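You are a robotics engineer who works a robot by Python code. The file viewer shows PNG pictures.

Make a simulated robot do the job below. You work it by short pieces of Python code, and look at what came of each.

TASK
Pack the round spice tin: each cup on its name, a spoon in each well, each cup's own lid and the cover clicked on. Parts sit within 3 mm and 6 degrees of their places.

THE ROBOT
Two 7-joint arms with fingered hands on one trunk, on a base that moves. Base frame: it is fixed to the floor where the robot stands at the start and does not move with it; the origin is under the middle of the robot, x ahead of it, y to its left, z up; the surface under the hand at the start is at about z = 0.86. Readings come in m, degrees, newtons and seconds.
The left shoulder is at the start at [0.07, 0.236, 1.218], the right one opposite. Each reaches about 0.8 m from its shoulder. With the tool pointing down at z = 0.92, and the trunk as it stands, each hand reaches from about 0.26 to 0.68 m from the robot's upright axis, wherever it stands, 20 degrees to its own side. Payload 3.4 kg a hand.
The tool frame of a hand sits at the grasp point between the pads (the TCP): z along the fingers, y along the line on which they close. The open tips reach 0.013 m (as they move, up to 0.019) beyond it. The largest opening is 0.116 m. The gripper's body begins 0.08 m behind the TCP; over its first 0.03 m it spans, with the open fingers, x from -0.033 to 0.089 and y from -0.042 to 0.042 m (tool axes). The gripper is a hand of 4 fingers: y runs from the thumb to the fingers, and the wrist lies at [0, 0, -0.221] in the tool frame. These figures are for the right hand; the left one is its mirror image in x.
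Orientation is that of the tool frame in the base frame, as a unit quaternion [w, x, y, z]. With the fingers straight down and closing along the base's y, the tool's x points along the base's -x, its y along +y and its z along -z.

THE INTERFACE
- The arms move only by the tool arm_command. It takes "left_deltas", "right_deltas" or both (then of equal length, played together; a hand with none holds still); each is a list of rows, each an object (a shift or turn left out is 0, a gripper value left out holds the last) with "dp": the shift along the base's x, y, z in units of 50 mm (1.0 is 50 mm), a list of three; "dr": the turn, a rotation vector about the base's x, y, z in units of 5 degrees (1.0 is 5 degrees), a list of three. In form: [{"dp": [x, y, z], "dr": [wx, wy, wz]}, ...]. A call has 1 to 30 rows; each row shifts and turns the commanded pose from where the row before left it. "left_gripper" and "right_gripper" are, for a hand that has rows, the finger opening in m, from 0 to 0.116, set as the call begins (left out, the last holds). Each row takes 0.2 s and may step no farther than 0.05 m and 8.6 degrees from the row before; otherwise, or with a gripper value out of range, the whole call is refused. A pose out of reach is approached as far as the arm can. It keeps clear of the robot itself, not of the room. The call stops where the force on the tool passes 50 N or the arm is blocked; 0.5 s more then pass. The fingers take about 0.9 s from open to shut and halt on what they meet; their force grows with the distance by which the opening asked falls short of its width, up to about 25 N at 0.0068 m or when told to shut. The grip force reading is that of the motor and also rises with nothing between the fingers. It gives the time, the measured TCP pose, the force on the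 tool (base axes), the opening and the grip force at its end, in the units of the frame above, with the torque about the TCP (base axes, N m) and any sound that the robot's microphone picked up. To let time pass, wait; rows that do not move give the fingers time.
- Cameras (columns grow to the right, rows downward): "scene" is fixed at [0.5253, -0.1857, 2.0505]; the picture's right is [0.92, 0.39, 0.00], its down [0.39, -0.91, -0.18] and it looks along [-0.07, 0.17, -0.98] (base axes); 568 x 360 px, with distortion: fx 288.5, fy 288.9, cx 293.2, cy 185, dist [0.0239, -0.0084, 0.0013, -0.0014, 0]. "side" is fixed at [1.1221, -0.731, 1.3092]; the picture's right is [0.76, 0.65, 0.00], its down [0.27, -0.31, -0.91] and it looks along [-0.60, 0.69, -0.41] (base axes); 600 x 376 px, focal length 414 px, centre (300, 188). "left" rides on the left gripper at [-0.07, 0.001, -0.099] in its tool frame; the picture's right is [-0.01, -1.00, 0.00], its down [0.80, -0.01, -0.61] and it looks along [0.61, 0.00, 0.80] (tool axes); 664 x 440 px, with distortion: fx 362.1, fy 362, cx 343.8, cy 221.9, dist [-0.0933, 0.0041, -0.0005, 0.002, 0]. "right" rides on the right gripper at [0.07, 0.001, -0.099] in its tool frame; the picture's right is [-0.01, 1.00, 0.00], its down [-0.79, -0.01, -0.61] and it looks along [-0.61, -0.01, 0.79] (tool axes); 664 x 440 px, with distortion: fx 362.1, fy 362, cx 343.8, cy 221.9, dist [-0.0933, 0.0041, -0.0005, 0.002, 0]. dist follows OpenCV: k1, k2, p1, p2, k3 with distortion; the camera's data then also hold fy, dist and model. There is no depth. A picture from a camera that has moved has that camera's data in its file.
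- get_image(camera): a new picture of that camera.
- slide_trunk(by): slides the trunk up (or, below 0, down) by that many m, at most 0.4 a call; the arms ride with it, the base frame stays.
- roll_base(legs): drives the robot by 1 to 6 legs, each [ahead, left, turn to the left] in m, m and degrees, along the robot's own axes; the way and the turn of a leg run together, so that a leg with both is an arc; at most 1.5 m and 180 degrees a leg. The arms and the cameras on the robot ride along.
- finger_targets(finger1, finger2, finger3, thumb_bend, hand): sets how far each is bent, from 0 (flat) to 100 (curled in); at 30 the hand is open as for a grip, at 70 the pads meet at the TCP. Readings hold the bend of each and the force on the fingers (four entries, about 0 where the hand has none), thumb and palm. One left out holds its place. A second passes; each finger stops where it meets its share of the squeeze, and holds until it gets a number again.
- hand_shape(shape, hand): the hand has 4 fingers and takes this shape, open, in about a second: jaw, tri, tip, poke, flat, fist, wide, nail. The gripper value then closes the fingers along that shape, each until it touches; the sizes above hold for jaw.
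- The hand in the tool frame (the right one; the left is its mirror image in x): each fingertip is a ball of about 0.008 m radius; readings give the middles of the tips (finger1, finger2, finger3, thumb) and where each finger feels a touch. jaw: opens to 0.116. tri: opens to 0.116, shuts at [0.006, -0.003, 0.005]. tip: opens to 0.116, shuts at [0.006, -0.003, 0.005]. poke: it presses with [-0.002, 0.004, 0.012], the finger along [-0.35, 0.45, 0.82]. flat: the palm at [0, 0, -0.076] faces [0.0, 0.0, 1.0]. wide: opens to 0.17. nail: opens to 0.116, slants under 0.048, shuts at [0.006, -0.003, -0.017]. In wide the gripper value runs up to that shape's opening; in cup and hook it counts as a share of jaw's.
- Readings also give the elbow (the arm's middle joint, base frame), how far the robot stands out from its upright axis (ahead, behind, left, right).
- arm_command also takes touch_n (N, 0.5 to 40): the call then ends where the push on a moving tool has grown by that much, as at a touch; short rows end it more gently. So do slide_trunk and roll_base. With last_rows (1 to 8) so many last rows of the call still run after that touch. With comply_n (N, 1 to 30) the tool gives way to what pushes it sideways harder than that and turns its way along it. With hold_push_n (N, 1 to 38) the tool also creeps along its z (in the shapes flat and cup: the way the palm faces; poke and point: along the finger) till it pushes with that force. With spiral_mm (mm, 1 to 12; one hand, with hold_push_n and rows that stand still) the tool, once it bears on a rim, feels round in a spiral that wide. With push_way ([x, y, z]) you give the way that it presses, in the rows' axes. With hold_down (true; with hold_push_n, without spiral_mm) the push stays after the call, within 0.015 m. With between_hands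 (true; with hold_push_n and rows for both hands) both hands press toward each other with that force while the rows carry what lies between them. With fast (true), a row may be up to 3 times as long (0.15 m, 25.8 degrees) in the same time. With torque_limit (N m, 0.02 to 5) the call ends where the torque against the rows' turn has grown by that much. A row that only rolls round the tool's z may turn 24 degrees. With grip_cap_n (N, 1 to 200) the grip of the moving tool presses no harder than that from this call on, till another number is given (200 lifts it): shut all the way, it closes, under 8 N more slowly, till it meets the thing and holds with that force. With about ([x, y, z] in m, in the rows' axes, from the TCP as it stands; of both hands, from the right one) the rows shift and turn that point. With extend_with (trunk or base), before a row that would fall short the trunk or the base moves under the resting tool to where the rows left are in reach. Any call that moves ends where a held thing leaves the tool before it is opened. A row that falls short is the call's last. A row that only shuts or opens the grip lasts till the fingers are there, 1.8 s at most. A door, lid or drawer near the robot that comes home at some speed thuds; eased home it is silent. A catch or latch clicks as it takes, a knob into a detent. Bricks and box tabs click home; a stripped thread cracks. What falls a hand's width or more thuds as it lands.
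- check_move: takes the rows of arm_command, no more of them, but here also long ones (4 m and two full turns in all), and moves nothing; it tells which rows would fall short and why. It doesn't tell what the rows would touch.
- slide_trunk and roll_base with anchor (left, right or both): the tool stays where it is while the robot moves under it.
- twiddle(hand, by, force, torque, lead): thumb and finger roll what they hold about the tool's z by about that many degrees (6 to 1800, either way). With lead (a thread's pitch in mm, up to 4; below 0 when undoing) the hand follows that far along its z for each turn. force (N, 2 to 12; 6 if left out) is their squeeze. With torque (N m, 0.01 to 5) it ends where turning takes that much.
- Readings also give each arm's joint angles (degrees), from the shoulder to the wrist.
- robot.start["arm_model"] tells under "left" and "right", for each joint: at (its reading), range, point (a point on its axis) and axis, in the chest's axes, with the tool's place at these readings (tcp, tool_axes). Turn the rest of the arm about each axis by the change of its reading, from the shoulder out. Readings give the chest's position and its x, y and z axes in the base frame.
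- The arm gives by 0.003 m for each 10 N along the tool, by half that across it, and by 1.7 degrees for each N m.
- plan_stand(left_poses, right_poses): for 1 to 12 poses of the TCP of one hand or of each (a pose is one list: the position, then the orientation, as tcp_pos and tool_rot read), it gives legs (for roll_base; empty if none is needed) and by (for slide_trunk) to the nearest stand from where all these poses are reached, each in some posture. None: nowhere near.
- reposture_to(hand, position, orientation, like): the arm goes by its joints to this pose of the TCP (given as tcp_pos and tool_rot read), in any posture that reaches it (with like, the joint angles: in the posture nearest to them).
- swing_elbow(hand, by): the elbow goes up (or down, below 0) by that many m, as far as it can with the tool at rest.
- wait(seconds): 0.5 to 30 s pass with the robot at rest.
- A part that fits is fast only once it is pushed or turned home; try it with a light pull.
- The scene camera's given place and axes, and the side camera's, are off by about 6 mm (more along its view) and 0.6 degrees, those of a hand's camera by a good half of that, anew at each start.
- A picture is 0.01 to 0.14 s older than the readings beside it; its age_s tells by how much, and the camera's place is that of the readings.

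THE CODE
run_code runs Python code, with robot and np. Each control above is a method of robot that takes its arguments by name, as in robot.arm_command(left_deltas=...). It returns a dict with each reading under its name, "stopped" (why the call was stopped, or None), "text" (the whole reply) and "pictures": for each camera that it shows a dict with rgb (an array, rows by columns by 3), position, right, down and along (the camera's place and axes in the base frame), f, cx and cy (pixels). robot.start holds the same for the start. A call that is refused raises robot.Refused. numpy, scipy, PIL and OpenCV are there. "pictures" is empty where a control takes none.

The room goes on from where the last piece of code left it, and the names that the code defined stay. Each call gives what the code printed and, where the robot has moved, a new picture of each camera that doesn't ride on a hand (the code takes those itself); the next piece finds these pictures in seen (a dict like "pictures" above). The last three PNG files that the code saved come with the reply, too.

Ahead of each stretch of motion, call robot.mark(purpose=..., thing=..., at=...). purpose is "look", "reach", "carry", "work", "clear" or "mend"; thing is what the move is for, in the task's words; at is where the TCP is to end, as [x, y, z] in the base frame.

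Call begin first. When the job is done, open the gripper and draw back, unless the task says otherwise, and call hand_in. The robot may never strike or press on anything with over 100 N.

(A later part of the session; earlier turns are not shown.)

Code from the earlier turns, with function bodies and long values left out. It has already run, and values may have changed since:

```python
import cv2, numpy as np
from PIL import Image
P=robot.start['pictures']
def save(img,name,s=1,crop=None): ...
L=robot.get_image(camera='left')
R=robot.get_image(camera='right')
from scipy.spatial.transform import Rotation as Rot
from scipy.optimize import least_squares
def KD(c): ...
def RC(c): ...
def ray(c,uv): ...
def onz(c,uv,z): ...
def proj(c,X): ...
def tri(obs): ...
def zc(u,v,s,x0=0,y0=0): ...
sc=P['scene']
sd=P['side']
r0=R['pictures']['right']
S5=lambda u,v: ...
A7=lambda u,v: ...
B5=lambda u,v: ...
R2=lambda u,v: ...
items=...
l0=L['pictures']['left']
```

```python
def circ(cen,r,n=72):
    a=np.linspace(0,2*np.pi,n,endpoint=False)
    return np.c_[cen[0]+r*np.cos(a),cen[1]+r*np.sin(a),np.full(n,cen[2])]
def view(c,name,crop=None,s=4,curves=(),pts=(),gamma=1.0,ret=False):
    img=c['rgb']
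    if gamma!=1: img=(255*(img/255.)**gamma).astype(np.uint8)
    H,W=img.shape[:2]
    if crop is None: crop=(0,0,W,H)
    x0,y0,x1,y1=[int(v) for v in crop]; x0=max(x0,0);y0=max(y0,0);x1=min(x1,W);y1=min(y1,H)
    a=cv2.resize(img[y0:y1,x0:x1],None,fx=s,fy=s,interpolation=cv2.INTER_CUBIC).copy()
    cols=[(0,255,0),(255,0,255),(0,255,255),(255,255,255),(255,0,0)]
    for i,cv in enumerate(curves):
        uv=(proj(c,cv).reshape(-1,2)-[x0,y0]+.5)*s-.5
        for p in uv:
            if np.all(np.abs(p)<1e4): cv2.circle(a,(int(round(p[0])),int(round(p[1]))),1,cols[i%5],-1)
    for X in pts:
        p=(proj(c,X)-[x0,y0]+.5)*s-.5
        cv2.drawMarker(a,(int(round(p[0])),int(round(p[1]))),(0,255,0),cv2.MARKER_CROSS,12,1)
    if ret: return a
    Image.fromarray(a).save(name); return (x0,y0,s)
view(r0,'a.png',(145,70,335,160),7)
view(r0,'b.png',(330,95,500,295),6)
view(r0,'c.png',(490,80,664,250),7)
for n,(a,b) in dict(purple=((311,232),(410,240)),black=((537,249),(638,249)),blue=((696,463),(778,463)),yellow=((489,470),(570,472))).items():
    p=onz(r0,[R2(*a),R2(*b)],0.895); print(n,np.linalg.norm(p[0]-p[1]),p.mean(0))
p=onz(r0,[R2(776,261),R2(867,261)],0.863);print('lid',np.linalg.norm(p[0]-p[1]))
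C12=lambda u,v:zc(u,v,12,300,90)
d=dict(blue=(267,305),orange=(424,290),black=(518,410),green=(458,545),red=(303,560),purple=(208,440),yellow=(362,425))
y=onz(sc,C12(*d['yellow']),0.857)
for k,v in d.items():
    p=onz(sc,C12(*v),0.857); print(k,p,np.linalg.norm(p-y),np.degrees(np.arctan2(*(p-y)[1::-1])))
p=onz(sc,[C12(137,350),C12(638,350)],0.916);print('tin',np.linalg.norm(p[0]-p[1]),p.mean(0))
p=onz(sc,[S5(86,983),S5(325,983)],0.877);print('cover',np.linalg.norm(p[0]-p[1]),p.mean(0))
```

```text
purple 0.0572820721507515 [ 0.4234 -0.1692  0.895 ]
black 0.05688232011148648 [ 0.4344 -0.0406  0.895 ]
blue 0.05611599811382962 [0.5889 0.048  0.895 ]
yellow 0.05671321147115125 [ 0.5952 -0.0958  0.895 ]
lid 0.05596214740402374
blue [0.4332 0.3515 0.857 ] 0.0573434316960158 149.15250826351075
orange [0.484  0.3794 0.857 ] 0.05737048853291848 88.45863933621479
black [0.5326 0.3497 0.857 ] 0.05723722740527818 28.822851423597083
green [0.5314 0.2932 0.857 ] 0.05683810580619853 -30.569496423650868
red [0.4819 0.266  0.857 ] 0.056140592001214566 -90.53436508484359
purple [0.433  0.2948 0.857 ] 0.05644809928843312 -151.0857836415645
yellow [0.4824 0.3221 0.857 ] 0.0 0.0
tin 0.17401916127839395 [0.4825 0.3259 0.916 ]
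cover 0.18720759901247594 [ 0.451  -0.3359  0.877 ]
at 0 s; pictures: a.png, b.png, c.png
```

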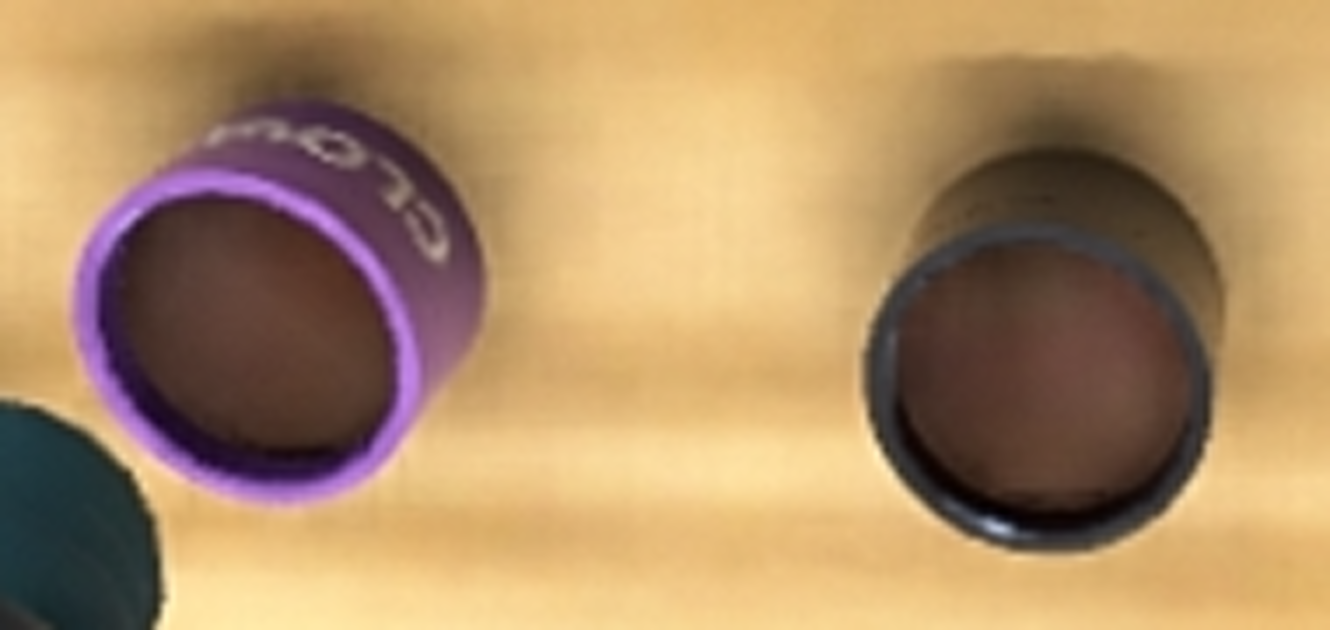

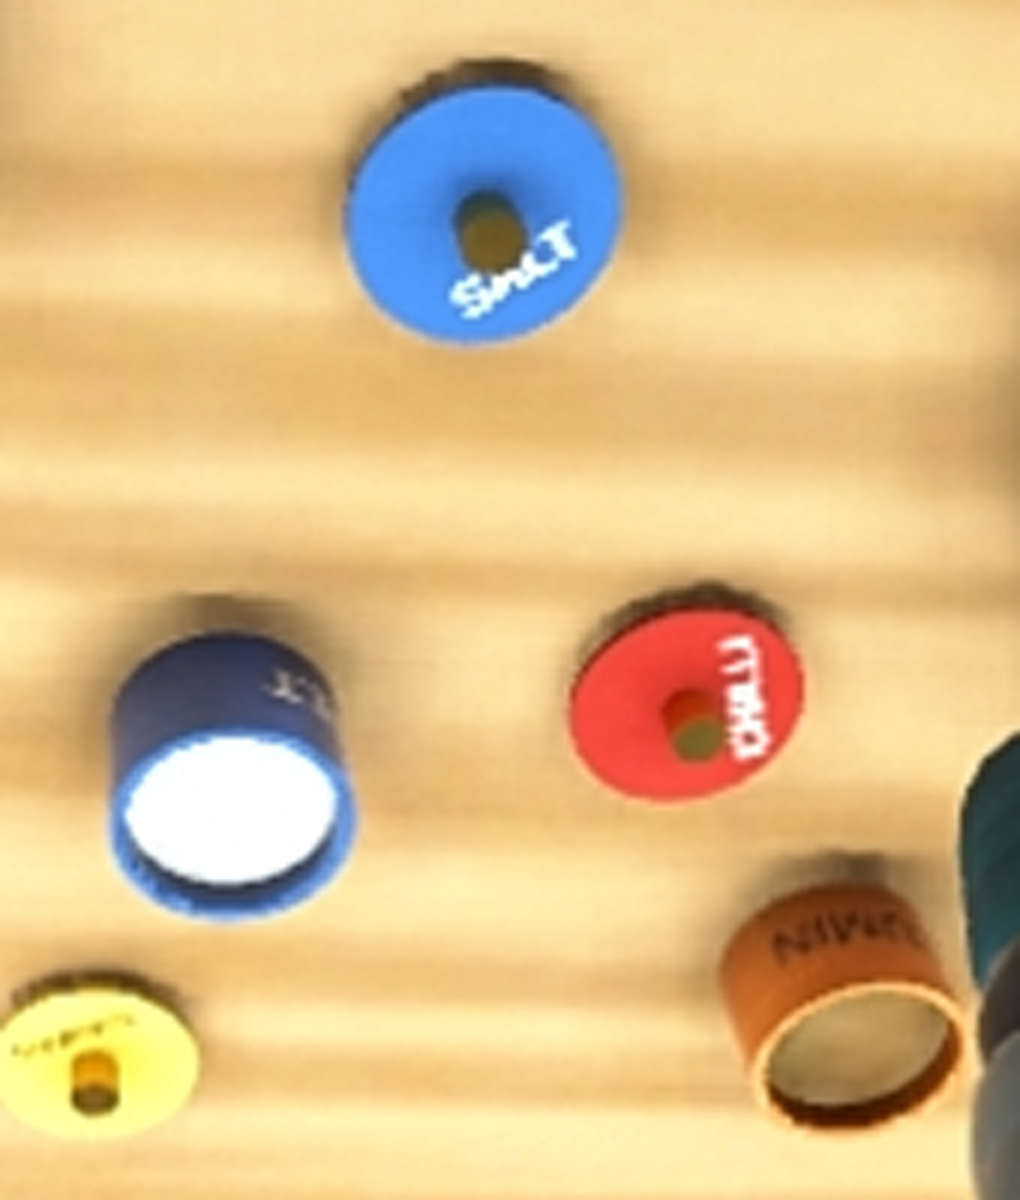

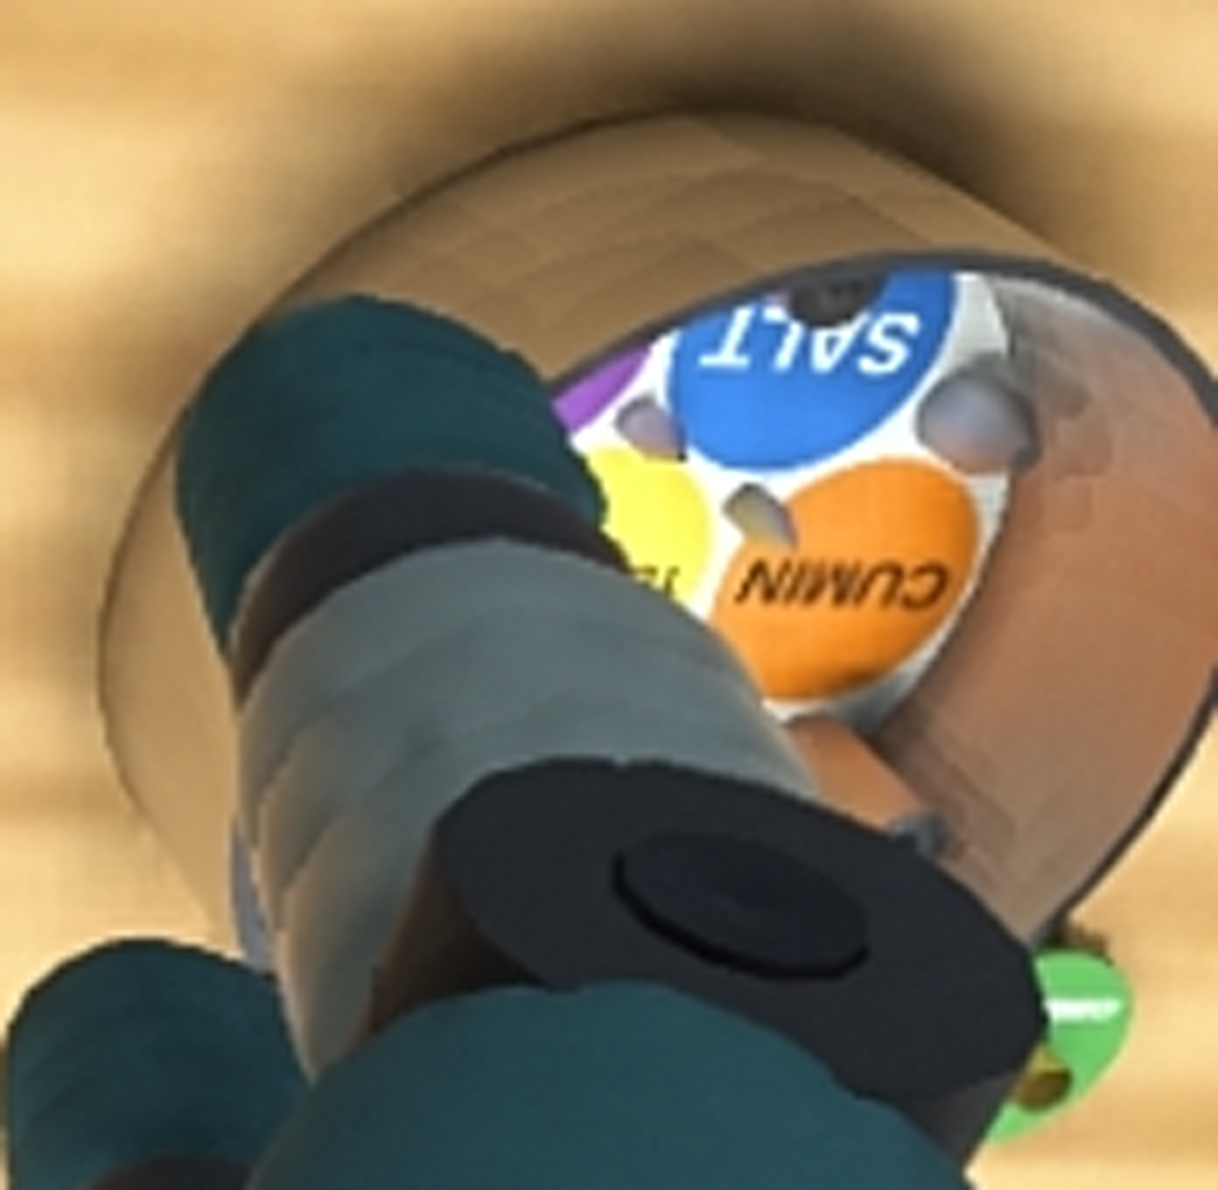

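```python
AM=robot.start['arm_model']
def fk(hand,q):
    m=AM[hand]; Rm=np.eye(3); t=np.zeros(3); pts=[]
    for i in range(7):
        ax=np.array(m['axis'][i]);ax=ax/np.linalg.norm(ax); p=np.array(m['point'][i])
        pts.append(Rm@p+t)
        Ri=Rot.from_rotvec(ax*np.radians(q[i]-m['at'][i])).as_matrix()
        t=Rm@(p-Ri@p)+t; Rm=Rm@Ri
    return Rm@np.array(m['tcp'])+t, Rm@np.array(m['tool_axes']).T, pts
def Rdown(yaw):  # yaw 0: tool x along -X (right camera looks to +X)
    return Rot.from_euler('z',yaw,degrees=True).as_matrix()@np.diag([-1.,1,-1])
def ik(hand,p,Rt,base,cz=1.2186,q0=None):
    Rb=Rot.from_euler('z',base[2],degrees=True).as_matrix()
    pl=Rb.T@(np.array(p)-[base[0],base[1],cz]); Rl=Rb.T@Rt
    rg=np.array(AM[hand]['range'])
    q0=np.array(AM[hand]['at'] if q0 is None else q0,float)
    def f(q):
        a,b,_=fk(hand,q)
        return np.r_[(a-pl)*1000,Rot.from_matrix(b@Rl.T).as_rotvec()*200,(q-q0)*0.002]
    s=least_squares(f,np.clip(q0,rg[:,0]+3,rg[:,1]-3),bounds=(rg[:,0]+2,rg[:,1]-2),max_nfev=60)
    return s.x,np.linalg.norm(s.fun[:6])
cups0=dict(purple=(0.422,-0.168),black=(0.433,-0.041),yellow=(0.592,-0.096),blue=(0.586,0.048),orange=(0.663,0.208),green=(0.653,-0.289),red=(0.654,-0.406))
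lids0=dict(blue=(0.454,0.096),red=(0.576,0.157),yellow=(0.693,0.015),black=(0.716,-0.167),green=(0.609,0.470),purple=(0.747,-0.283),orange=(0.746,-0.409))
tin0=np.array([0.488,0.318])
ang=dict(orange=88.8,black=28.8,green=-31.2,red=-91.2,purple=-151.2,blue=148.8)
slots0={k:tin0+0.057*np.array([np.cos(np.radians(a)),np.sin(np.radians(a))]) for k,a in ang.items()}; slots0['yellow']=tin0
for base in [(0.06,0.09,30),(0.10,0.12,20),(0.04,0.06,40)]:
    print(base)
    for nm,D,zs in (('cup',cups0,(0.89,0.99)),('slot',slots0,(0.90,0.99))):
        for k,v in D.items():
            o=[ik('right',[*v,z],Rdown(base[2]),base) for z in zs]
            print(' ',nm,k,[(np.round(q).astype(int).tolist(),round(e,1)) for q,e in o])
```

```text
(0.06, 0.09, 30)
  cup purple [([31, 126, -78, 142, 80, -42, -66], np.float64(9.7)), ([50, 137, -69, 142, 107, -66, -85], np.float64(26.8))]
  cup black [([29, 94, -58, 142, 71, -70, -38], np.float64(11.9)), ([54, 97, -57, 142, 96, -88, -44], np.float64(29.2))]
  cup yellow [([73, 91, -93, 112, 82, -72, -67], np.float64(0.0)), ([83, 94, -85, 116, 90, -88, -68], np.float64(0.0))]
  cup blue [([53, 65, -65, 108, 73, -86, -50], np.float64(0.0)), ([71, 68, -70, 112, 85, -95, -48], np.float64(0.0))]
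  cup orange [([75, 28, -84, 61, 79, -83, -57], np.float64(0.0)), ([84, 30, -81, 66, 83, -93, -55], np.float64(0.0))]
  cup green [([76, 97, -98, 81, 95, -69, -107], np.float64(0.0)), ([92, 101, -93, 85, 90, -89, -106], np.float64(0.0))]
  cup red [([78, 94, -104, 55, 106, -70, -132], np.float64(0.0)), ([92, 100, -93, 60, 90, -89, -129], np.float64(0.0))]
  slot orange [([76, 0, -87, 59, 76, -85, -31], np.float64(0.0)), ([84, 2, -83, 63, 82, -94, -29], np.float64(0.0))]
  slot black [([74, 6, -82, 58, 73, -87, -38], np.float64(0.0)), ([84, 8, -82, 63, 82, -94, -36], np.float64(0.0))]
  slot green [([74, 20, -85, 77, 75, -86, -33], np.float64(0.0)), ([81, 21, -79, 81, 80, -97, -32], np.float64(0.0))]
  slot red [([73, 27, -87, 94, 75, -87, -22], np.float64(0.0)), ([80, 27, -80, 97, 82, -97, -21], np.float64(0.0))]
  slot purple [([71, 19, -86, 94, 72, -89, -15], np.float64(0.0)), ([82, 20, -83, 98, 83, -95, -13], np.float64(0.0))]
  slot blue [([75, 7, -88, 78, 75, -87, -19], np.float64(0.0)), ([82, 8, -81, 81, 81, -96, -17], np.float64(0.0))]
  slot yellow [([73, 14, -85, 79, 74, -87, -26], np.float64(0.0)), ([80, 15, -79, 82, 79, -98, -24], np.float64(0.0))]
(0.1, 0.12, 20)
  cup purple [([25, 120, -68, 142, 80, -45, -59], np.float64(13.4)), ([49, 129, -64, 142, 106, -69, -76], np.float64(30.7))]
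  cup black [([26, 84, -53, 142, 68, -80, -32], np.float64(16.6)), ([52, 85, -54, 142, 93, -95, -34], np.float64(34.3))]
  cup yellow [([72, 82, -91, 114, 80, -74, -57], np.float64(0.0)), ([81, 86, -83, 118, 89, -90, -58], np.float64(0.0))]
  cup blue [([63, 57, -77, 110, 73, -85, -39], np.float64(0.0)), ([72, 59, -70, 114, 83, -98, -37], np.float64(0.0))]
  cup orange [([73, 19, -82, 64, 74, -85, -46], np.float64(0.0)), ([83, 21, -80, 69, 82, -94, -43], np.float64(0.0))]
  cup green [([73, 89, -92, 83, 92, -71, -97], np.float64(0.0)), ([83, 93, -85, 87, 90, -89, -96], np.float64(0.0))]
  cup red [([70, 87, -91, 57, 101, -71, -121], np.float64(0.0)), ([83, 91, -84, 63, 91, -89, -119], np.float64(0.0))]
  slot orange [([76, -9, -91, 61, 78, -85, -19], np.float64(0.0)), ([86, -7, -87, 65, 85, -92, -18], np.float64(0.0))]
  slot black [([76, -3, -89, 61, 78, -85, -26], np.float64(0.0)), ([85, -1, -84, 65, 83, -93, -24], np.float64(0.0))]
  slot green [([73, 11, -85, 80, 73, -88, -22], np.float64(0.0)), ([81, 12, -81, 83, 80, -97, -20], np.float64(0.0))]
  slot red [([75, 17, -91, 96, 75, -86, -11], np.float64(0.0)), ([81, 17, -82, 99, 82, -97, -9], np.float64(0.0))]
  slot purple [([73, 10, -90, 96, 73, -88, -4], np.float64(0.0)), ([82, 10, -84, 99, 83, -96, -2], np.float64(0.0))]
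  slot blue [([75, -2, -92, 80, 75, -87, -7], np.float64(0.0)), ([85, -2, -87, 83, 85, -93, -6], np.float64(0.0))]
  slot yellow [([76, 5, -91, 81, 77, -85, -14], np.float64(0.0)), ([84, 6, -85, 84, 84, -94, -12], np.float64(0.0))]
(0.04, 0.06, 40)
  cup purple [([32, 133, -86, 142, 83, -35, -77], np.float64(12.9)), ([68, 145, -83, 142, 102, -75, -95], np.float64(30.2))]
  cup black [([28, 105, -62, 142, 75, -61, -46], np.float64(16.8)), ([53, 109, -60, 142, 100, -81, -56], np.float64(34.4))]
  cup yellow [([75, 101, -97, 114, 84, -69, -77], np.float64(0.0)), ([86, 106, -88, 118, 90, -88, -78], np.float64(0.0))]
  cup blue [([62, 77, -79, 110, 79, -78, -57], np.float64(0.0)), ([81, 80, -81, 114, 88, -90, -57], np.float64(0.0))]
  cup orange [([74, 39, -83, 65, 80, -82, -65], np.float64(0.0)), ([83, 42, -80, 69, 83, -93, -63], np.float64(0.0))]
  cup green [([99, 110, -114, 83, 89, -74, -117], np.float64(0.0)), ([94, 113, -94, 87, 88, -90, -116], np.float64(0.0))]
  cup red [([130, 115, -124, 57, 74, -85, -142], np.float64(0.0)), ([90, 111, -91, 62, 91, -89, -139], np.float64(0.0))]
  slot orange [([75, 11, -84, 62, 75, -86, -40], np.float64(0.0)), ([84, 13, -82, 66, 82, -94, -38], np.float64(0.0))]
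  slot black [([74, 17, -81, 62, 75, -86, -46], np.float64(0.0)), ([84, 19, -81, 66, 82, -94, -44], np.float64(0.0))]
  slot green [([74, 31, -85, 80, 77, -85, -41], np.float64(0.0)), ([82, 32, -80, 83, 82, -95, -40], np.float64(0.0))]
  slot red [([70, 37, -83, 96, 74, -87, -31], np.float64(0.0)), ([80, 38, -80, 99, 83, -96, -29], np.float64(0.0))]
  slot purple [([71, 29, -84, 96, 73, -89, -24], np.float64(0.0)), ([81, 30, -81, 99, 83, -96, -21], np.float64(0.0))]
  slot blue [([73, 17, -84, 80, 74, -88, -28], np.float64(0.0)), ([80, 18, -78, 84, 79, -98, -26], np.float64(0.0))]
  slot yellow [([74, 25, -85, 81, 76, -86, -34], np.float64(0.0)), ([82, 26, -80, 85, 82, -96, -32], np.float64(0.0))]
at 0 s; pictures: none, as the robot has not moved
```

```python
ST={}
LOG=[]
def upd(r):
    global ST
    ST={**ST,**{k:v for k,v in r.items() if k not in('pictures',)}}
    return r
upd(robot.start)
def q2R(q): return Rot.from_quat([q[1],q[2],q[3],q[0]]).as_matrix()
def pose(hand='right'): return np.array(ST[hand+'_tcp_pos']),q2R(ST[hand+'_tool_rot'])
def yaw_of(Rm): return np.degrees(np.arctan2(-Rm[1,0],-Rm[0,0]))
PIC={}
def snap(name,cam='right'):
    r=robot.get_image(camera=cam); c=dict(r['pictures'][cam])
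    if cam in('left','right'):
        c['tcp'],c['Rt']=pose(cam); c['tips']=np.array(ST[cam+'_fingertips'])
    PIC[name]=c; return c
r0=dict(r0); r0['tcp'],r0['Rt']=pose(); r0['tips']=np.array(ST['right_fingertips']); PIC['r0']=r0
def drive_to(x,y,h,**kw):
    bx,by,bh=ST['robot x, y, heading']; th=np.radians(h-bh)
    d=Rot.from_euler('z',-np.radians(bh)-th/2).as_matrix()[:2,:2]@np.array([x-bx,y-by])/np.sinc(th/2/np.pi)
    return upd(robot.roll_base(legs=[[float(d[0]),float(d[1]),float(h-bh)]],**kw))
robot.mark(purpose='reach',thing='the cups and the tin (a stand that reaches both)',at=[0.327,0.315,1.18])
r=drive_to(0.02,0.15,25); print(r['text'])
c=snap('r1'); view(c,'a.png',None,2)
u=proj(c,[0.488,0.318,0.88]); print(view(c,'b.png',(u[0]-100,u[1]-90,u[0]+100,u[1]+90),6))
```

```text
time_s: 2.1
left_tcp_pos: [0.1656, 0.7004, 1.1237]
left_tool_rot: [-0.002, -0.222, 0.975, -0.002]
left_wrist_force: [0.4, 0.5, -0.2]
left_moment: [0.01, 0.0, 0.03]
left_opening: 0.1162
left_finger_force: 0.2
left_shape: jaw
left_bend: [30.0, 30.0, 30.0, 30.0]
left_finger forces: [0.0, 0.0, 0.0, 0.0, 0.1, 0.0]
left_fingertips: [[-0.0192, 0.0659, 0.0051], [0.019, 0.0658, 0.0051], [0.0193, -0.0664, 0.0046], [-0.019, -0.0656, 0.0048]]
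left_joint angles: [13.9, 91.4, 8.8, 110.2, 99.7, -110.8, 112.0]
left_elbow: [-0.1159, 0.6502, 1.2358]
right_tcp_pos: [0.3237, 0.32, 1.1802]
right_tool_rot: [0.0, -0.223, 0.975, -0.001]
right_wrist_force: [-0.6, 1.2, -0.9]
right_moment: [0.0, 0.0, 0.01]
right_opening: 0.1162
right_finger_force: 0.1
right_shape: jaw
right_bend: [30.0, 30.0, 30.0, 30.0]
right_finger forces: [0.1, 0.1, 0.0, 0.0, 0.1, 0.1]
right_fingertips: [[0.0192, 0.0664, 0.0046], [-0.0186, 0.0664, 0.0051], [-0.0189, -0.0665, 0.0047], [0.019, -0.0659, 0.0051]]
right_joint angles: [100.0, 10.3, -66.2, 99.4, 105.0, -113.2, 4.2]
right_elbow: [0.4381, 0.0597, 1.2765]
trunk travel left (down, up): [-0.725, 0.215]
robot x, y, heading: [0.0204, 0.151, 25.7]
stands out: [0.466, 0.263, 0.573, 0.316]
chest position: [0.0197, 0.1534, 1.2172]
chest axes: [[0.9012, 0.4333, -0.0026], [-0.4333, 0.9012, -0.0031], [0.001, 0.0039, 1.0]]
(187, 76, 6)
at 2 s; pictures: scene, side, a.png, b.png
```

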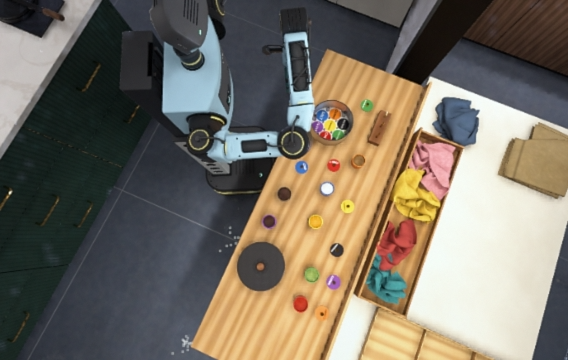

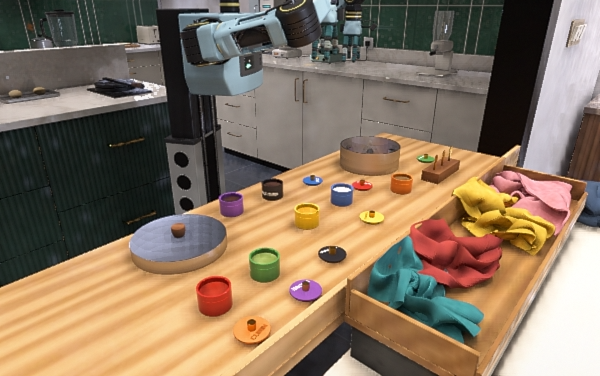

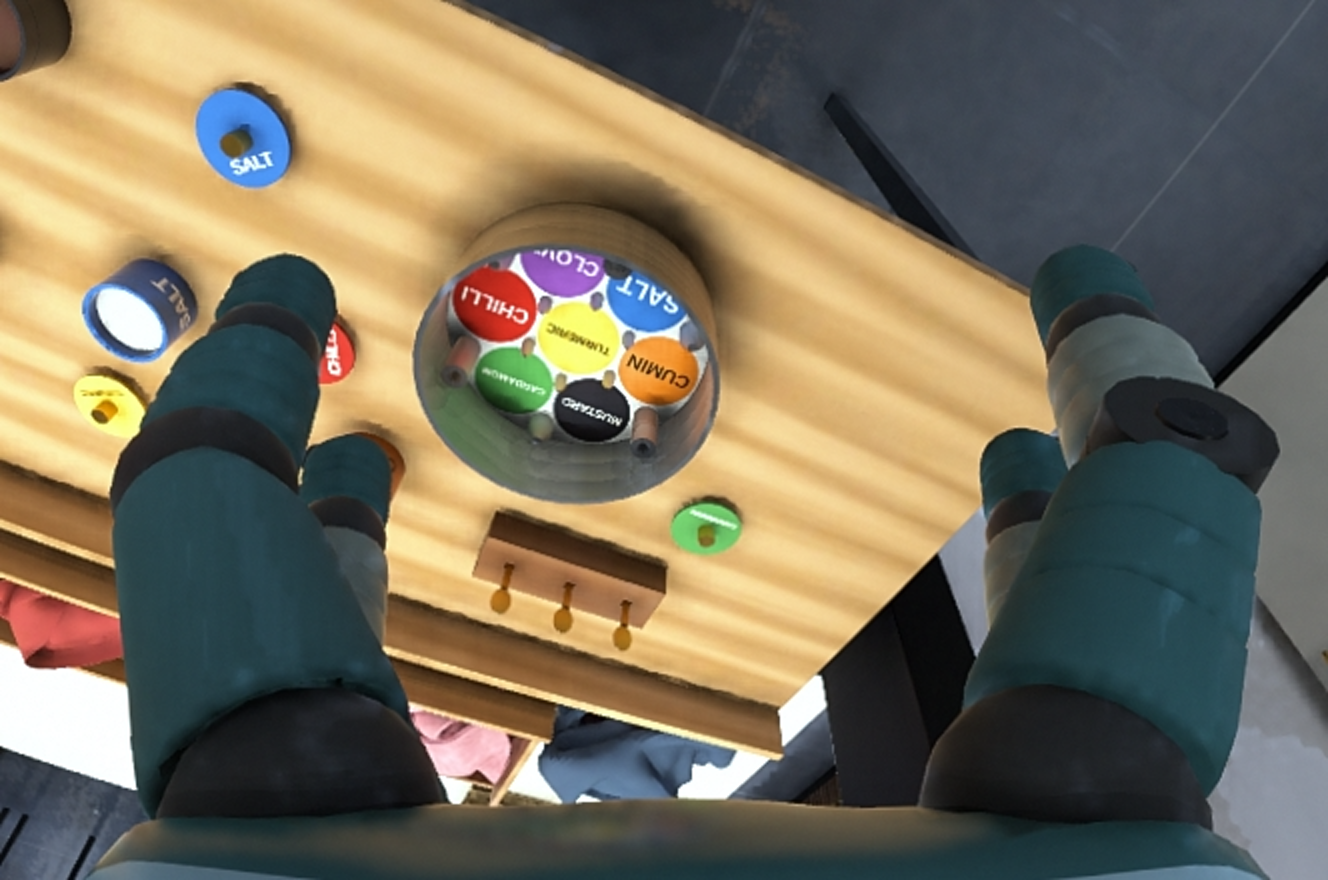

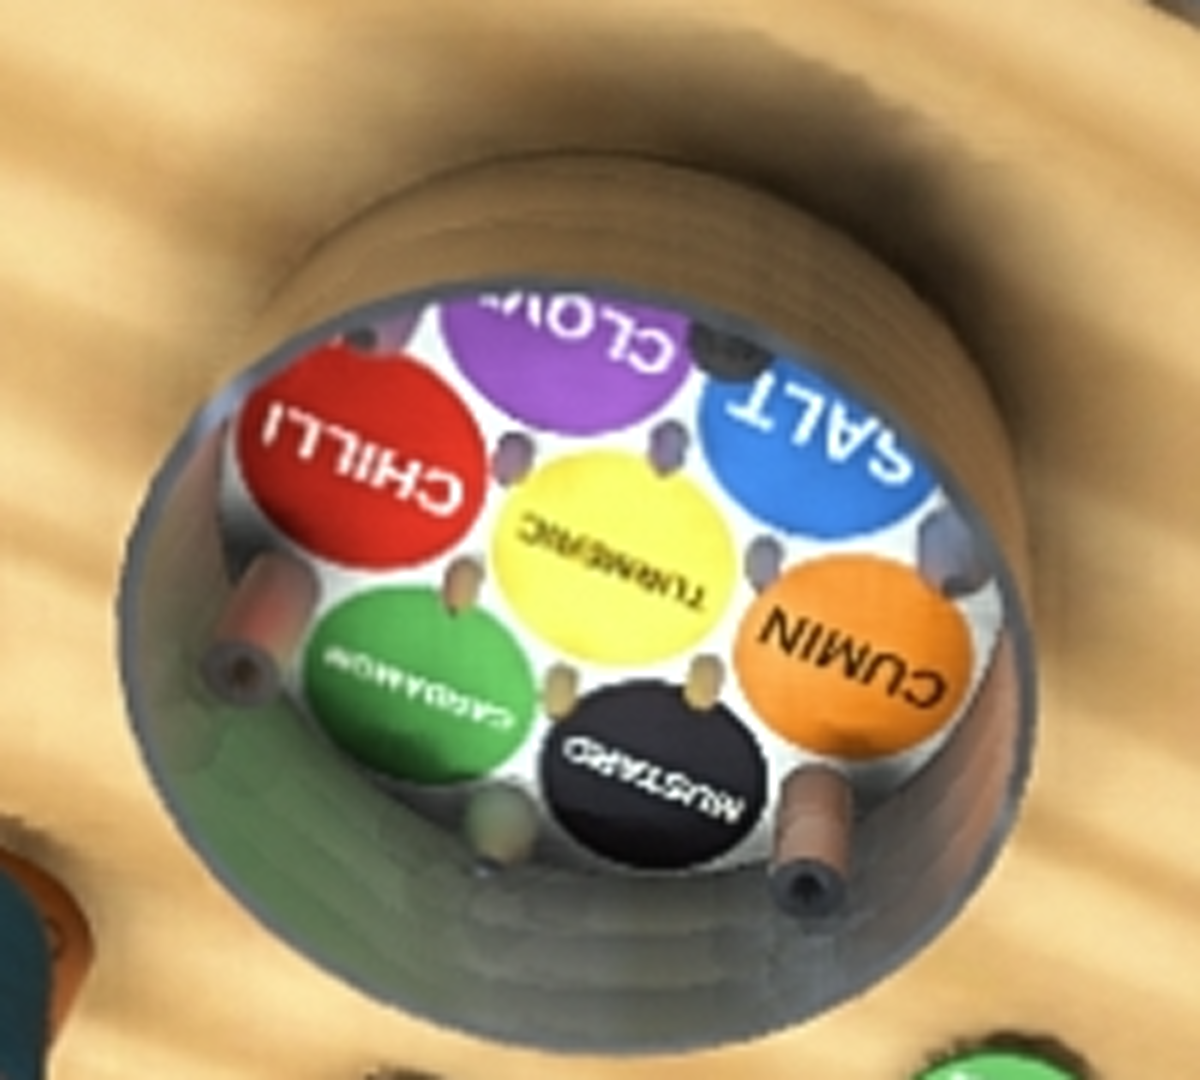

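```python
from scipy.ndimage import map_coordinates, gaussian_filter, gaussian_filter1d
MOUNT={'right':np.zeros(6)}
def cam_of(c,m=None):
    # apply mount correction (tool frame: shift m, rotvec rad)
    if 'Rt' not in c: return c
    if m is None: m=MOUNT['right']
    Rt=c['Rt']; d=dict(c)
    d['position']=np.array(c['position'])+Rt@m[:3]
    M=Rt@Rot.from_rotvec(m[3:]).as_matrix()@Rt.T@RC(c)
    d['right'],d['down'],d['along']=M[:,0],M[:,1],M[:,2]; d.pop('Rt')
    return d
def cpts(cen,r,a,Rm=None):
    a=np.radians(a); p=np.c_[r*np.cos(a),r*np.sin(a),0*a]
    if Rm is not None: p=p@Rm.T
    return p+np.array(cen)
def edges(c,cen,r,angs=None,w=3,thr=6,Rm=None,colfun=None):
    if angs is None: angs=np.arange(0,360,5.)
    angs=np.array(angs,float)
    img=c['rgb'].astype(float); H,W=img.shape[:2]
    if colfun is not None: img=colfun(img)[...,None]
    p=proj(c,cpts(cen,r,angs,Rm)); t=proj(c,cpts(cen,r,angs+1,Rm))-p
    n=np.c_[t[:,1],-t[:,0]]; n/=np.linalg.norm(n,axis=1,keepdims=True)
    o=proj(c,cpts(cen,r*1.02,angs,Rm))-p; n*=np.sign((n*o).sum(1))[:,None]
    tt=np.c_[-n[:,1],n[:,0]]
    s=np.arange(-w-1,w+1.01,0.1); out=[]
    for i in range(len(p)):
        if not(3<p[i,0]<W-4 and 3<p[i,1]<H-4): continue
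        pr=0
        for k in(-1,0,1):
            xy=p[i]+s[:,None]*n[i]+k*tt[i]
            pr=pr+np.stack([map_coordinates(img[...,ch],[xy[:,1],xy[:,0]],order=1,mode='nearest') for ch in range(img.shape[2])],1)/3
        g=gaussian_filter1d(pr,6,axis=0,order=1)*10
        g=np.linalg.norm(g,axis=1) if colfun is None else -g[:,0]
        g2=g[10:-10]; j=np.argmax(g2)
        if g2[j]<thr or j==0 or j==len(g2)-1: continue
        out.append(p[i]+s[10+j]*n[i])
    return np.array(out).reshape(-1,2)
def cres(c,uv,cen,r,Rm=None):
    # residual in px of edge points against a circle
    d=ray(c,uv); p=np.array(c['position']); nz=np.array([0,0,1.]) if Rm is None else Rm[:,2]
    t=((np.array(cen)-p)@nz)/(d@nz); X=p+d*t[:,None]; v=X-cen; rr=np.linalg.norm(v,axis=1); u=v/rr[:,None]
    tg=np.cross(nz,u); nn=np.cross(tg,d); nn/=np.linalg.norm(nn,axis=1,keepdims=True)
    return (rr-r)*np.abs((nn*u).sum(1))/t*c['f']
def fitc(c,cen,r,angs=None,ws=(4,2,1.5),free='xyr',**kw):
    x=np.r_[cen,r].astype(float); idx=['xyzr'.index(k) for k in free]
    for w in ws:
        uv=edges(c,x[:3],x[3],angs,w,**kw)
        def f(y):
            z=x.copy(); z[idx]=y; return cres(c,uv,z[:3],z[3],kw.get('Rm'))
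        s=least_squares(f,x[idx],loss='cauchy',f_scale=0.3,x_scale=1e-3); x[idx]=s.x
    e=f(s.x); ok=np.abs(e)<0.7
    return x,uv[ok],(int(ok.sum()),round(float(np.sqrt(np.mean(e[ok]**2))),2))
r1=PIC['r1']; B6=lambda u,v:zc(u,v,6,187,76)
dd=dict(red=(362,452),yellow=(614,557),green=(420,685),black=(653,773),orange=(852,657),purple=(572,322),blue=(825,428))
cv=[];DE={}
for k,v in dd.items():
    p=onz(r1,B6(*v),0.860); x,uv,q=fitc(r1,p,0.026); DE[k]=(x,uv); print(k,x,q); cv.append(circ(x[:3],x[3]))
p=onz(r1,B6(578,655),0.918)
x,uv,q=fitc(r1,[0.492,0.319,0.918],0.087,ws=(6,3,1.5),free='xyzr'); print('rim',x,q); cv.append(circ(x[:3],x[3]))
view(r1,'a.png',(187,76,387,256),6,curves=cv)
view(r1,'b.png',(225,235,385,335),8)
```

```text
red [0.5021 0.2641 0.86   0.027 ] (62, 0.19)
yellow [0.5048 0.3224 0.86   0.0291] (39, 0.31)
green [0.5525 0.2924 0.86   0.027 ] (68, 0.17)
black [0.5529 0.3503 0.86   0.0271] (70, 0.14)
orange [0.503  0.38   0.86   0.0271] (62, 0.19)
purple [0.4512 0.2934 0.86   0.0278] (39, 0.23)
blue [0.4526 0.3514 0.86   0.0271] (39, 0.11)
rim [0.3925 0.3055 1.0776 0.0459] (32, 0.34)
at 2 s; pictures: a.png, b.png
```

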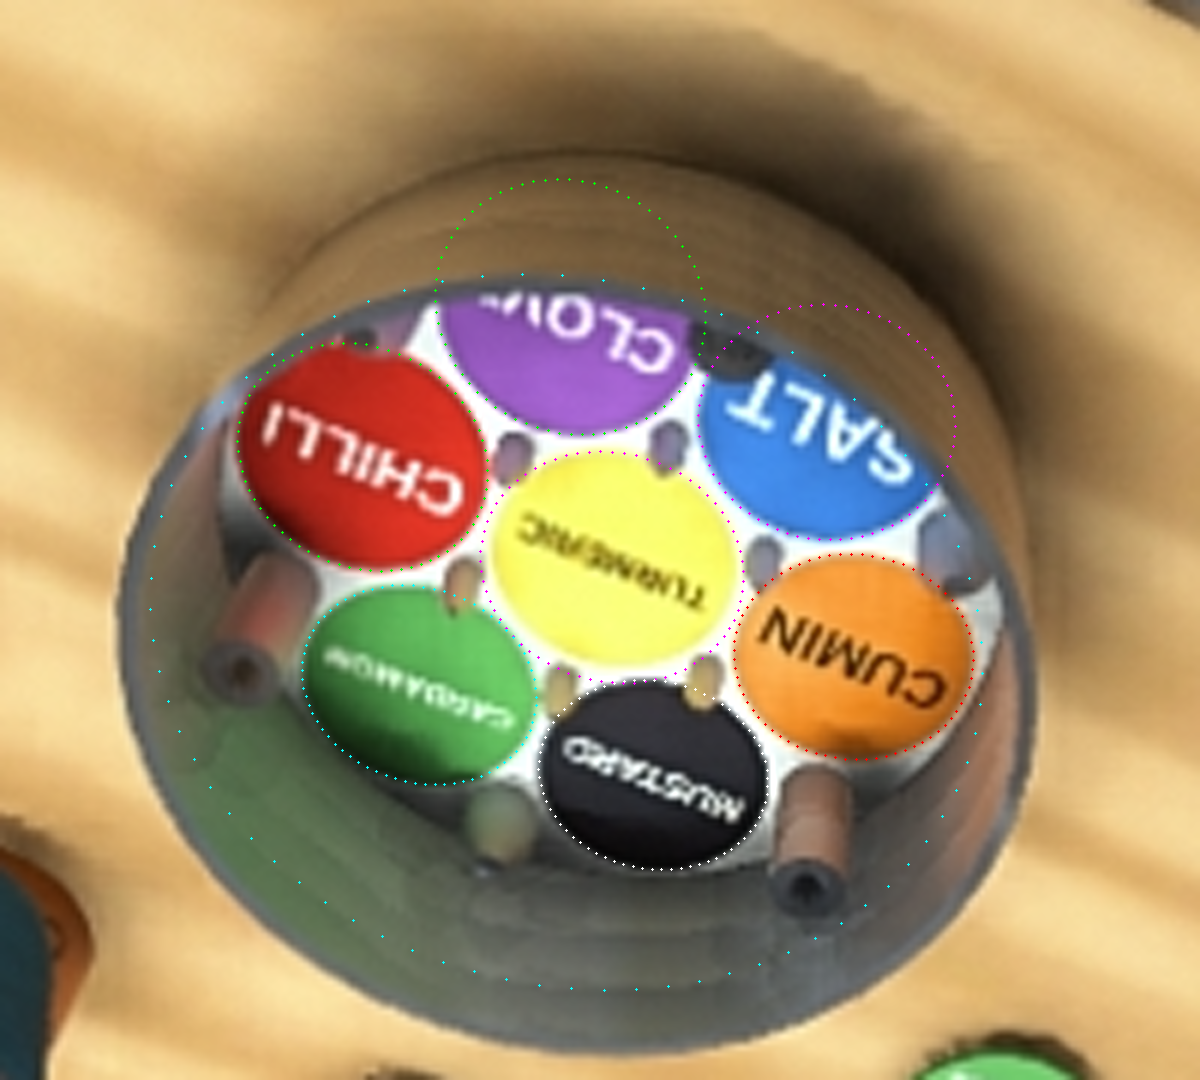

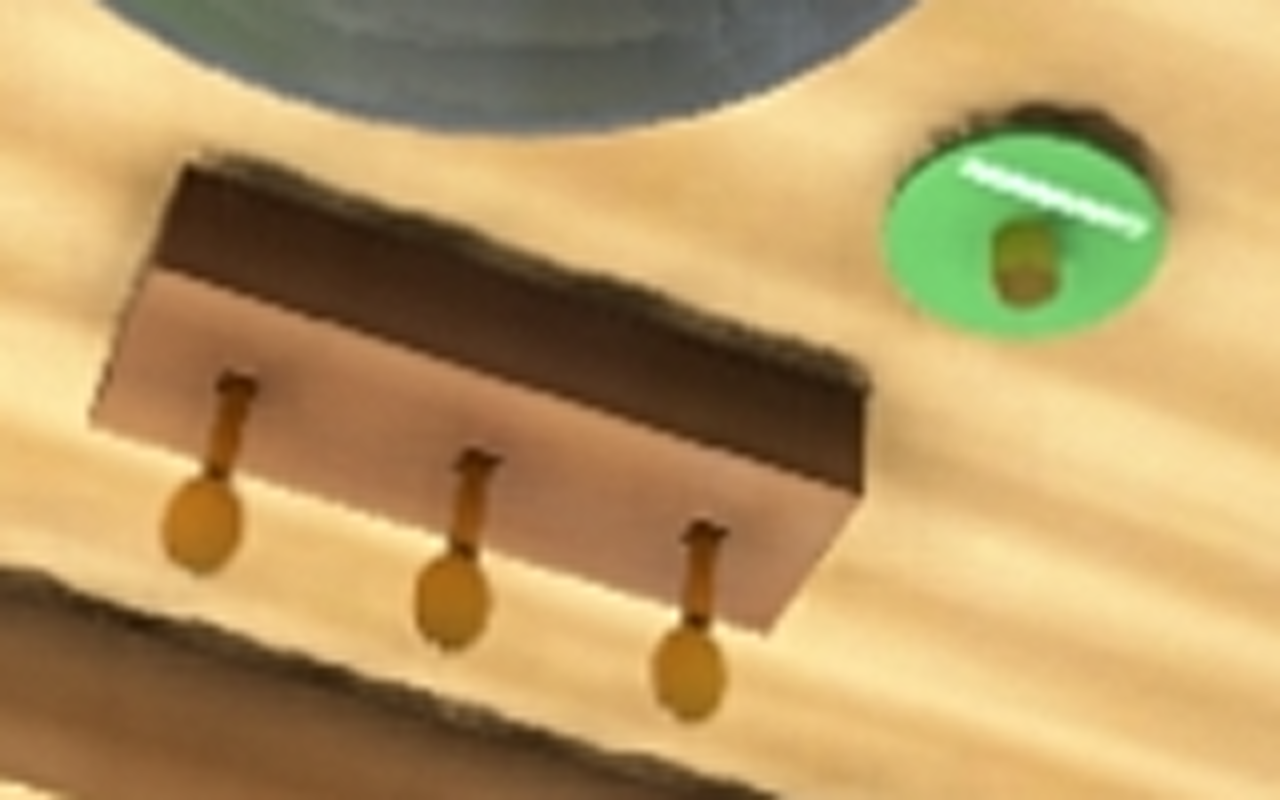

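```python
robot.mark(purpose='reach',thing='the first cup (fingertip grip)',at=[0.324,0.32,1.18])
r=upd(robot.hand_shape(shape='tip',hand='right'))
for k in ST:
    if k.startswith('right'): print(k,ST[k])
c=snap('r2'); view(c,'a.png',None,2,pts=c['tcp']+c['tips']@c['Rt'].T)
for nm,a,b,z in (('lid blue',R2(821,261),R2(243,138),0.863),('cup blue',R2(737,463),R2(127,322),0.895),('lid y',R2(690,543),R2(110,405),0.863)):
    print(nm,onz(r0,a,z),onz(r1,b,z),tri([(r0,a),(r1,b)]))
```

```text
right_tcp_pos [0.3234, 0.317, 1.1802]
right_tool_rot [0.0, -0.223, 0.975, 0.0]
right_wrist_force [-0.3, -1.0, -0.2]
right_moment [-0.04, 0.04, -0.01]
right_opening 0.1162
right_finger_force 0.0
right_shape tip
right_bend [30.0, 30.0, 30.0, 30.0]
right_finger forces [0.0, 0.0, 0.1, 0.0, 0.0, 0.0]
right_fingertips [[0.0192, 0.0664, 0.0046], [-0.0186, 0.0664, 0.0051], [-0.0189, -0.0665, 0.0047], [0.019, -0.0659, 0.0051]]
right_joint angles [99.9, 10.4, -66.2, 99.5, 105.0, -113.1, 4.2]
right_elbow [0.438, 0.0612, 1.278]
lid blue [0.4564 0.097  0.863 ] [0.4582 0.0974 0.863 ] (array([0.4575, 0.0972, 0.8624]), [array([0. , 0.7]), array([ 0.2, -0.7])])
cup blue [0.5889 0.048  0.895 ] [0.5913 0.0499 0.895 ] (array([0.5927, 0.0483, 0.8919]), [array([0. , 0.7]), array([ 0.2, -0.7])])
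lid y [0.6979 0.015  0.863 ] [0.7014 0.0156 0.863 ] (array([0.7013, 0.0151, 0.8614]), [array([0. , 0.8]), array([ 0.3, -0.8])])
at 3 s; pictures: scene, side, a.png
```

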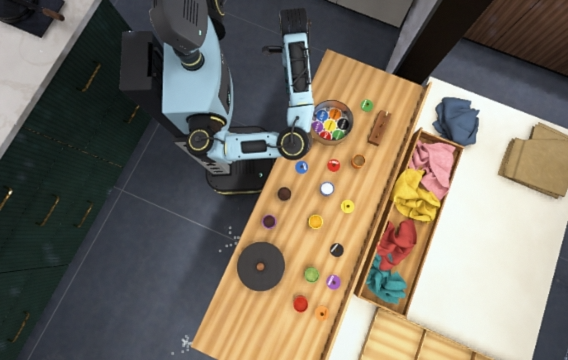

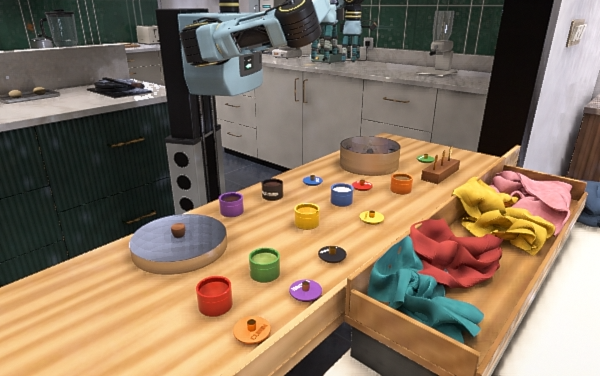

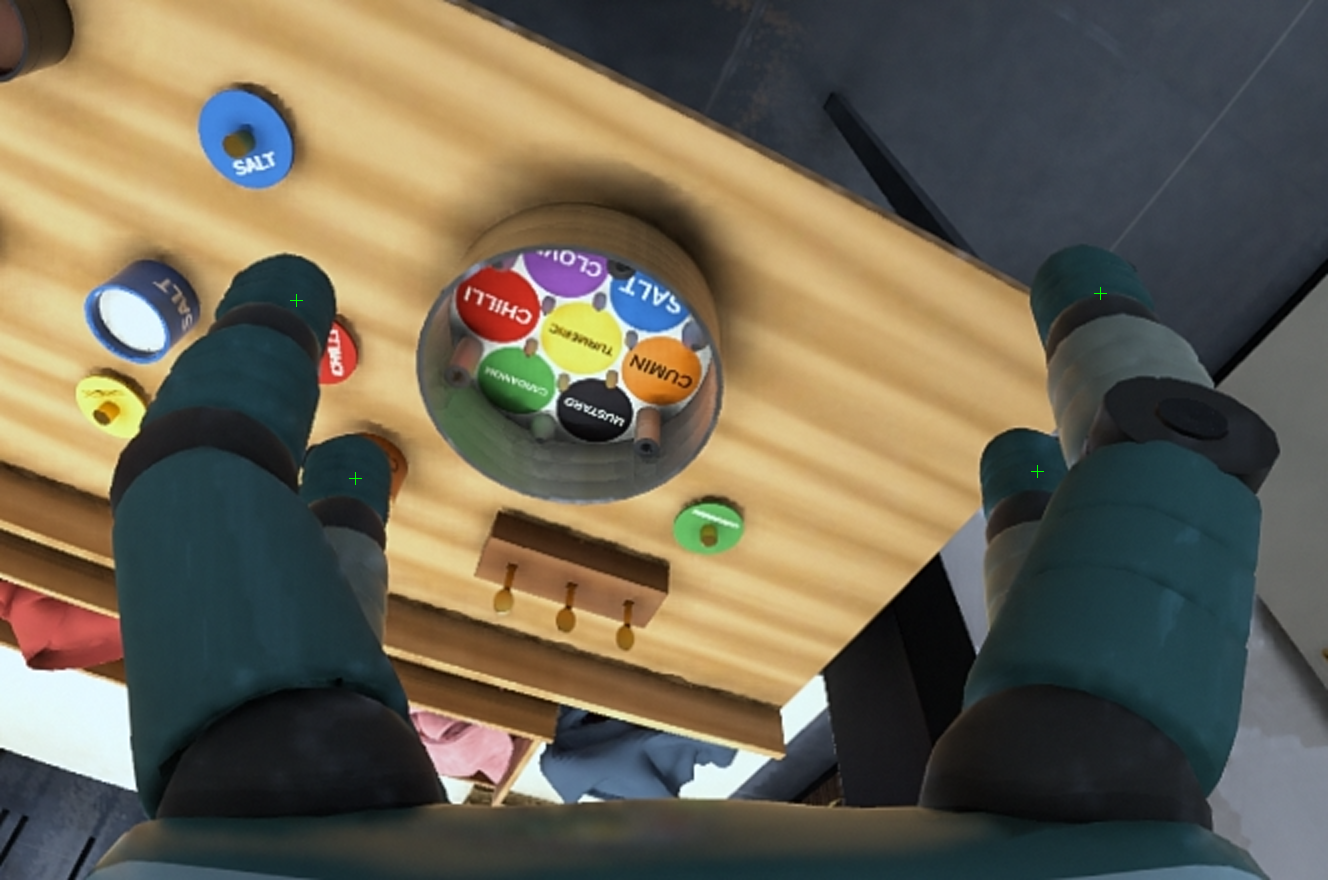

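```python
def mkrows(way,Rt=None,hand='right',vmax=0.046,wmax=8.0,blend=0.04,rspan=(0,1),start=None,nmin=1):
    p0,R0=pose(hand) if start is None else start
    W=[p0]+[np.array(w,float) for w in way]
    pts=[W[0]]
    for i in range(1,len(W)-1):
        a,b,c_=W[i-1],W[i],W[i+1]
        la,lc=np.linalg.norm(a-b),np.linalg.norm(c_-b)
        if la<1e-5 or lc<1e-5: continue
        A=b+(a-b)*min(blend/la,0.5); C=b+(c_-b)*min(blend/lc,0.5)
        for t in np.linspace(0,1,12): pts.append((1-t)**2*A+2*t*(1-t)*b+t*t*C)
    pts.append(W[-1]); pts=np.array(pts)
    s=np.r_[0,np.cumsum(np.linalg.norm(np.diff(pts,axis=0),axis=1)+1e-9)]; Ltot=s[-1]
    rv=np.zeros(3) if Rt is None else Rot.from_matrix(Rt@R0.T).as_rotvec()
    an=np.degrees(np.linalg.norm(rv))
    for N in range(nmin,200):
        w=np.ones(N)
        if N>=4: w[0]=w[-1]=0.45
        if N>=8: w[0]=w[-1]=0.35; w[1]=w[-2]=0.75
        u=np.r_[0,np.cumsum(w)]/w.sum()
        f=np.clip((u-rspan[0])/(rspan[1]-rspan[0]),0,1)
        if np.diff(u).max()*Ltot<=vmax and np.diff(f).max()*an<=wmax: break
    X=np.stack([np.interp(u*Ltot,s,pts[:,k]) for k in range(3)],1)
    return [dict(dp=(d/0.05).tolist(),dr=(np.degrees(rv)*df/5).tolist()) for d,df in zip(np.diff(X,axis=0),np.diff(f))]
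def show(r=None,hand='right'):
    p,Rm=pose(hand); tilt=np.degrees(Rm[:2,2])
    print('t',ST['time_s'],'p',p,'yaw %.1f'%yaw_of(Rm),'tilt',tilt.round(2),'F',ST[hand+'_wrist_force'],'open',ST[hand+'_opening'],'grip',ST[hand+'_finger_force'],'stop',ST['stopped'])
    if r is not None:
        known=('time_s','left_','right_','trunk','robot x','stands','chest')
        ex=[l for l in r['text'].split('\n') if not l.startswith(known)]
        if ex: print('   >>',ex)
def go(way,yaw=None,grip=None,hand='right',Rt=None,still=0,mk={},quiet=False,**kw):
    if Rt is None and yaw is not None: Rt=Rdown(yaw)
    rows=mkrows(way,Rt,hand,**mk)+[dict(dp=[0,0,0])]*still
    while rows:
        a={hand+'_deltas':rows[:30]}; rows=rows[30:]
        if grip is not None: a[hand+'_gripper']=float(grip)
        r=upd(robot.arm_command(**a,**kw))
        if r['stopped']: break
    if not quiet: show(r,hand)
    return r
def chk(way,yaw=None,hand='right',mk={}):
    rows=mkrows(way,None if yaw is None else Rdown(yaw),hand,**mk)
    print(len(rows),robot.check_move(**{hand+'_deltas':rows[:30]})['text'])
tg=[0.597,-0.096,0.975]
chk([[0.50,0.05,1.06],tg],15)
```

```text
14 every row is in reach
right fingertips at the last pose, as now bent (base frame): [[0.561, -0.038, 0.971], [0.598, -0.028, 0.971], [0.632, -0.155, 0.971], [0.595, -0.165, 0.971]]
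at 3 s; pictures: scene, side
```

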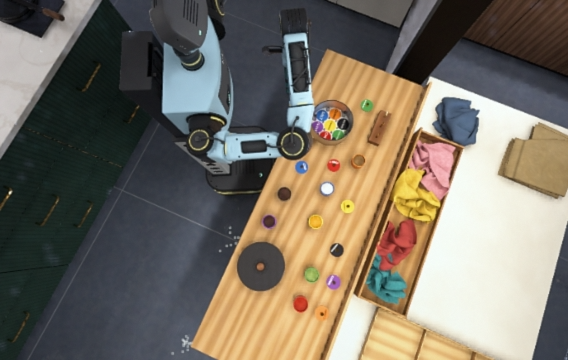

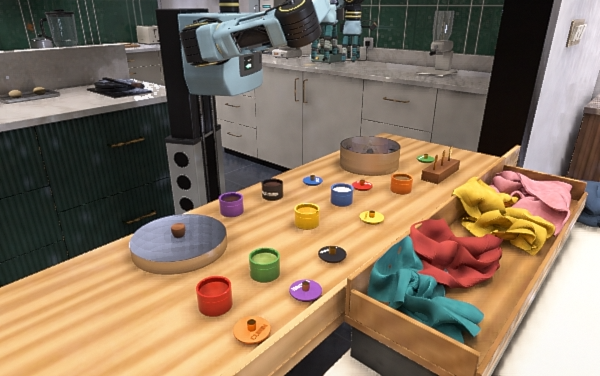

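```python
robot.mark(purpose='reach',thing='the turmeric cup',at=[0.592,-0.097,0.955])
r=go([[0.50,0.05,1.06],[0.592,-0.097,0.955]],15,grip=0.076)
print(ST['right_fingertips'],ST['right_bend'],ST['right_joint angles'],ST['chest position'])
c=snap('r3'); view(c,'a.png',None,2,pts=c['tcp']+c['tips']@c['Rt'].T,curves=[circ([0.597,-0.096,0.893],0.028)])
s=snap('s3','side'); u=proj(s,c['tcp']); view(s,'b.png',(u[0]-90,u[1]-110,u[0]+90,u[1]+70),6)
```

```text
t 7.1 p [ 0.5925 -0.0981  0.9562] yaw 15.1 tilt [0. 0.] F [0.3, 0.3, -0.3] open 0.0763 grip 0.1 stop None
   >> ["right joints allow a turn about the tool's z of: [230.0, -100.0]"]
[[0.0191, 0.0464, 0.0055], [-0.0191, 0.0459, 0.0049], [-0.0187, -0.0461, 0.0052], [0.0196, -0.0458, 0.0054]] [44.0, 44.0, 44.0, 44.0] [80.5, 88.1, -87.1, 100.6, 88.4, -83.5, -66.7] [0.0212, 0.1495, 1.218]
at 7 s; pictures: scene, side, a.png, b.png
```

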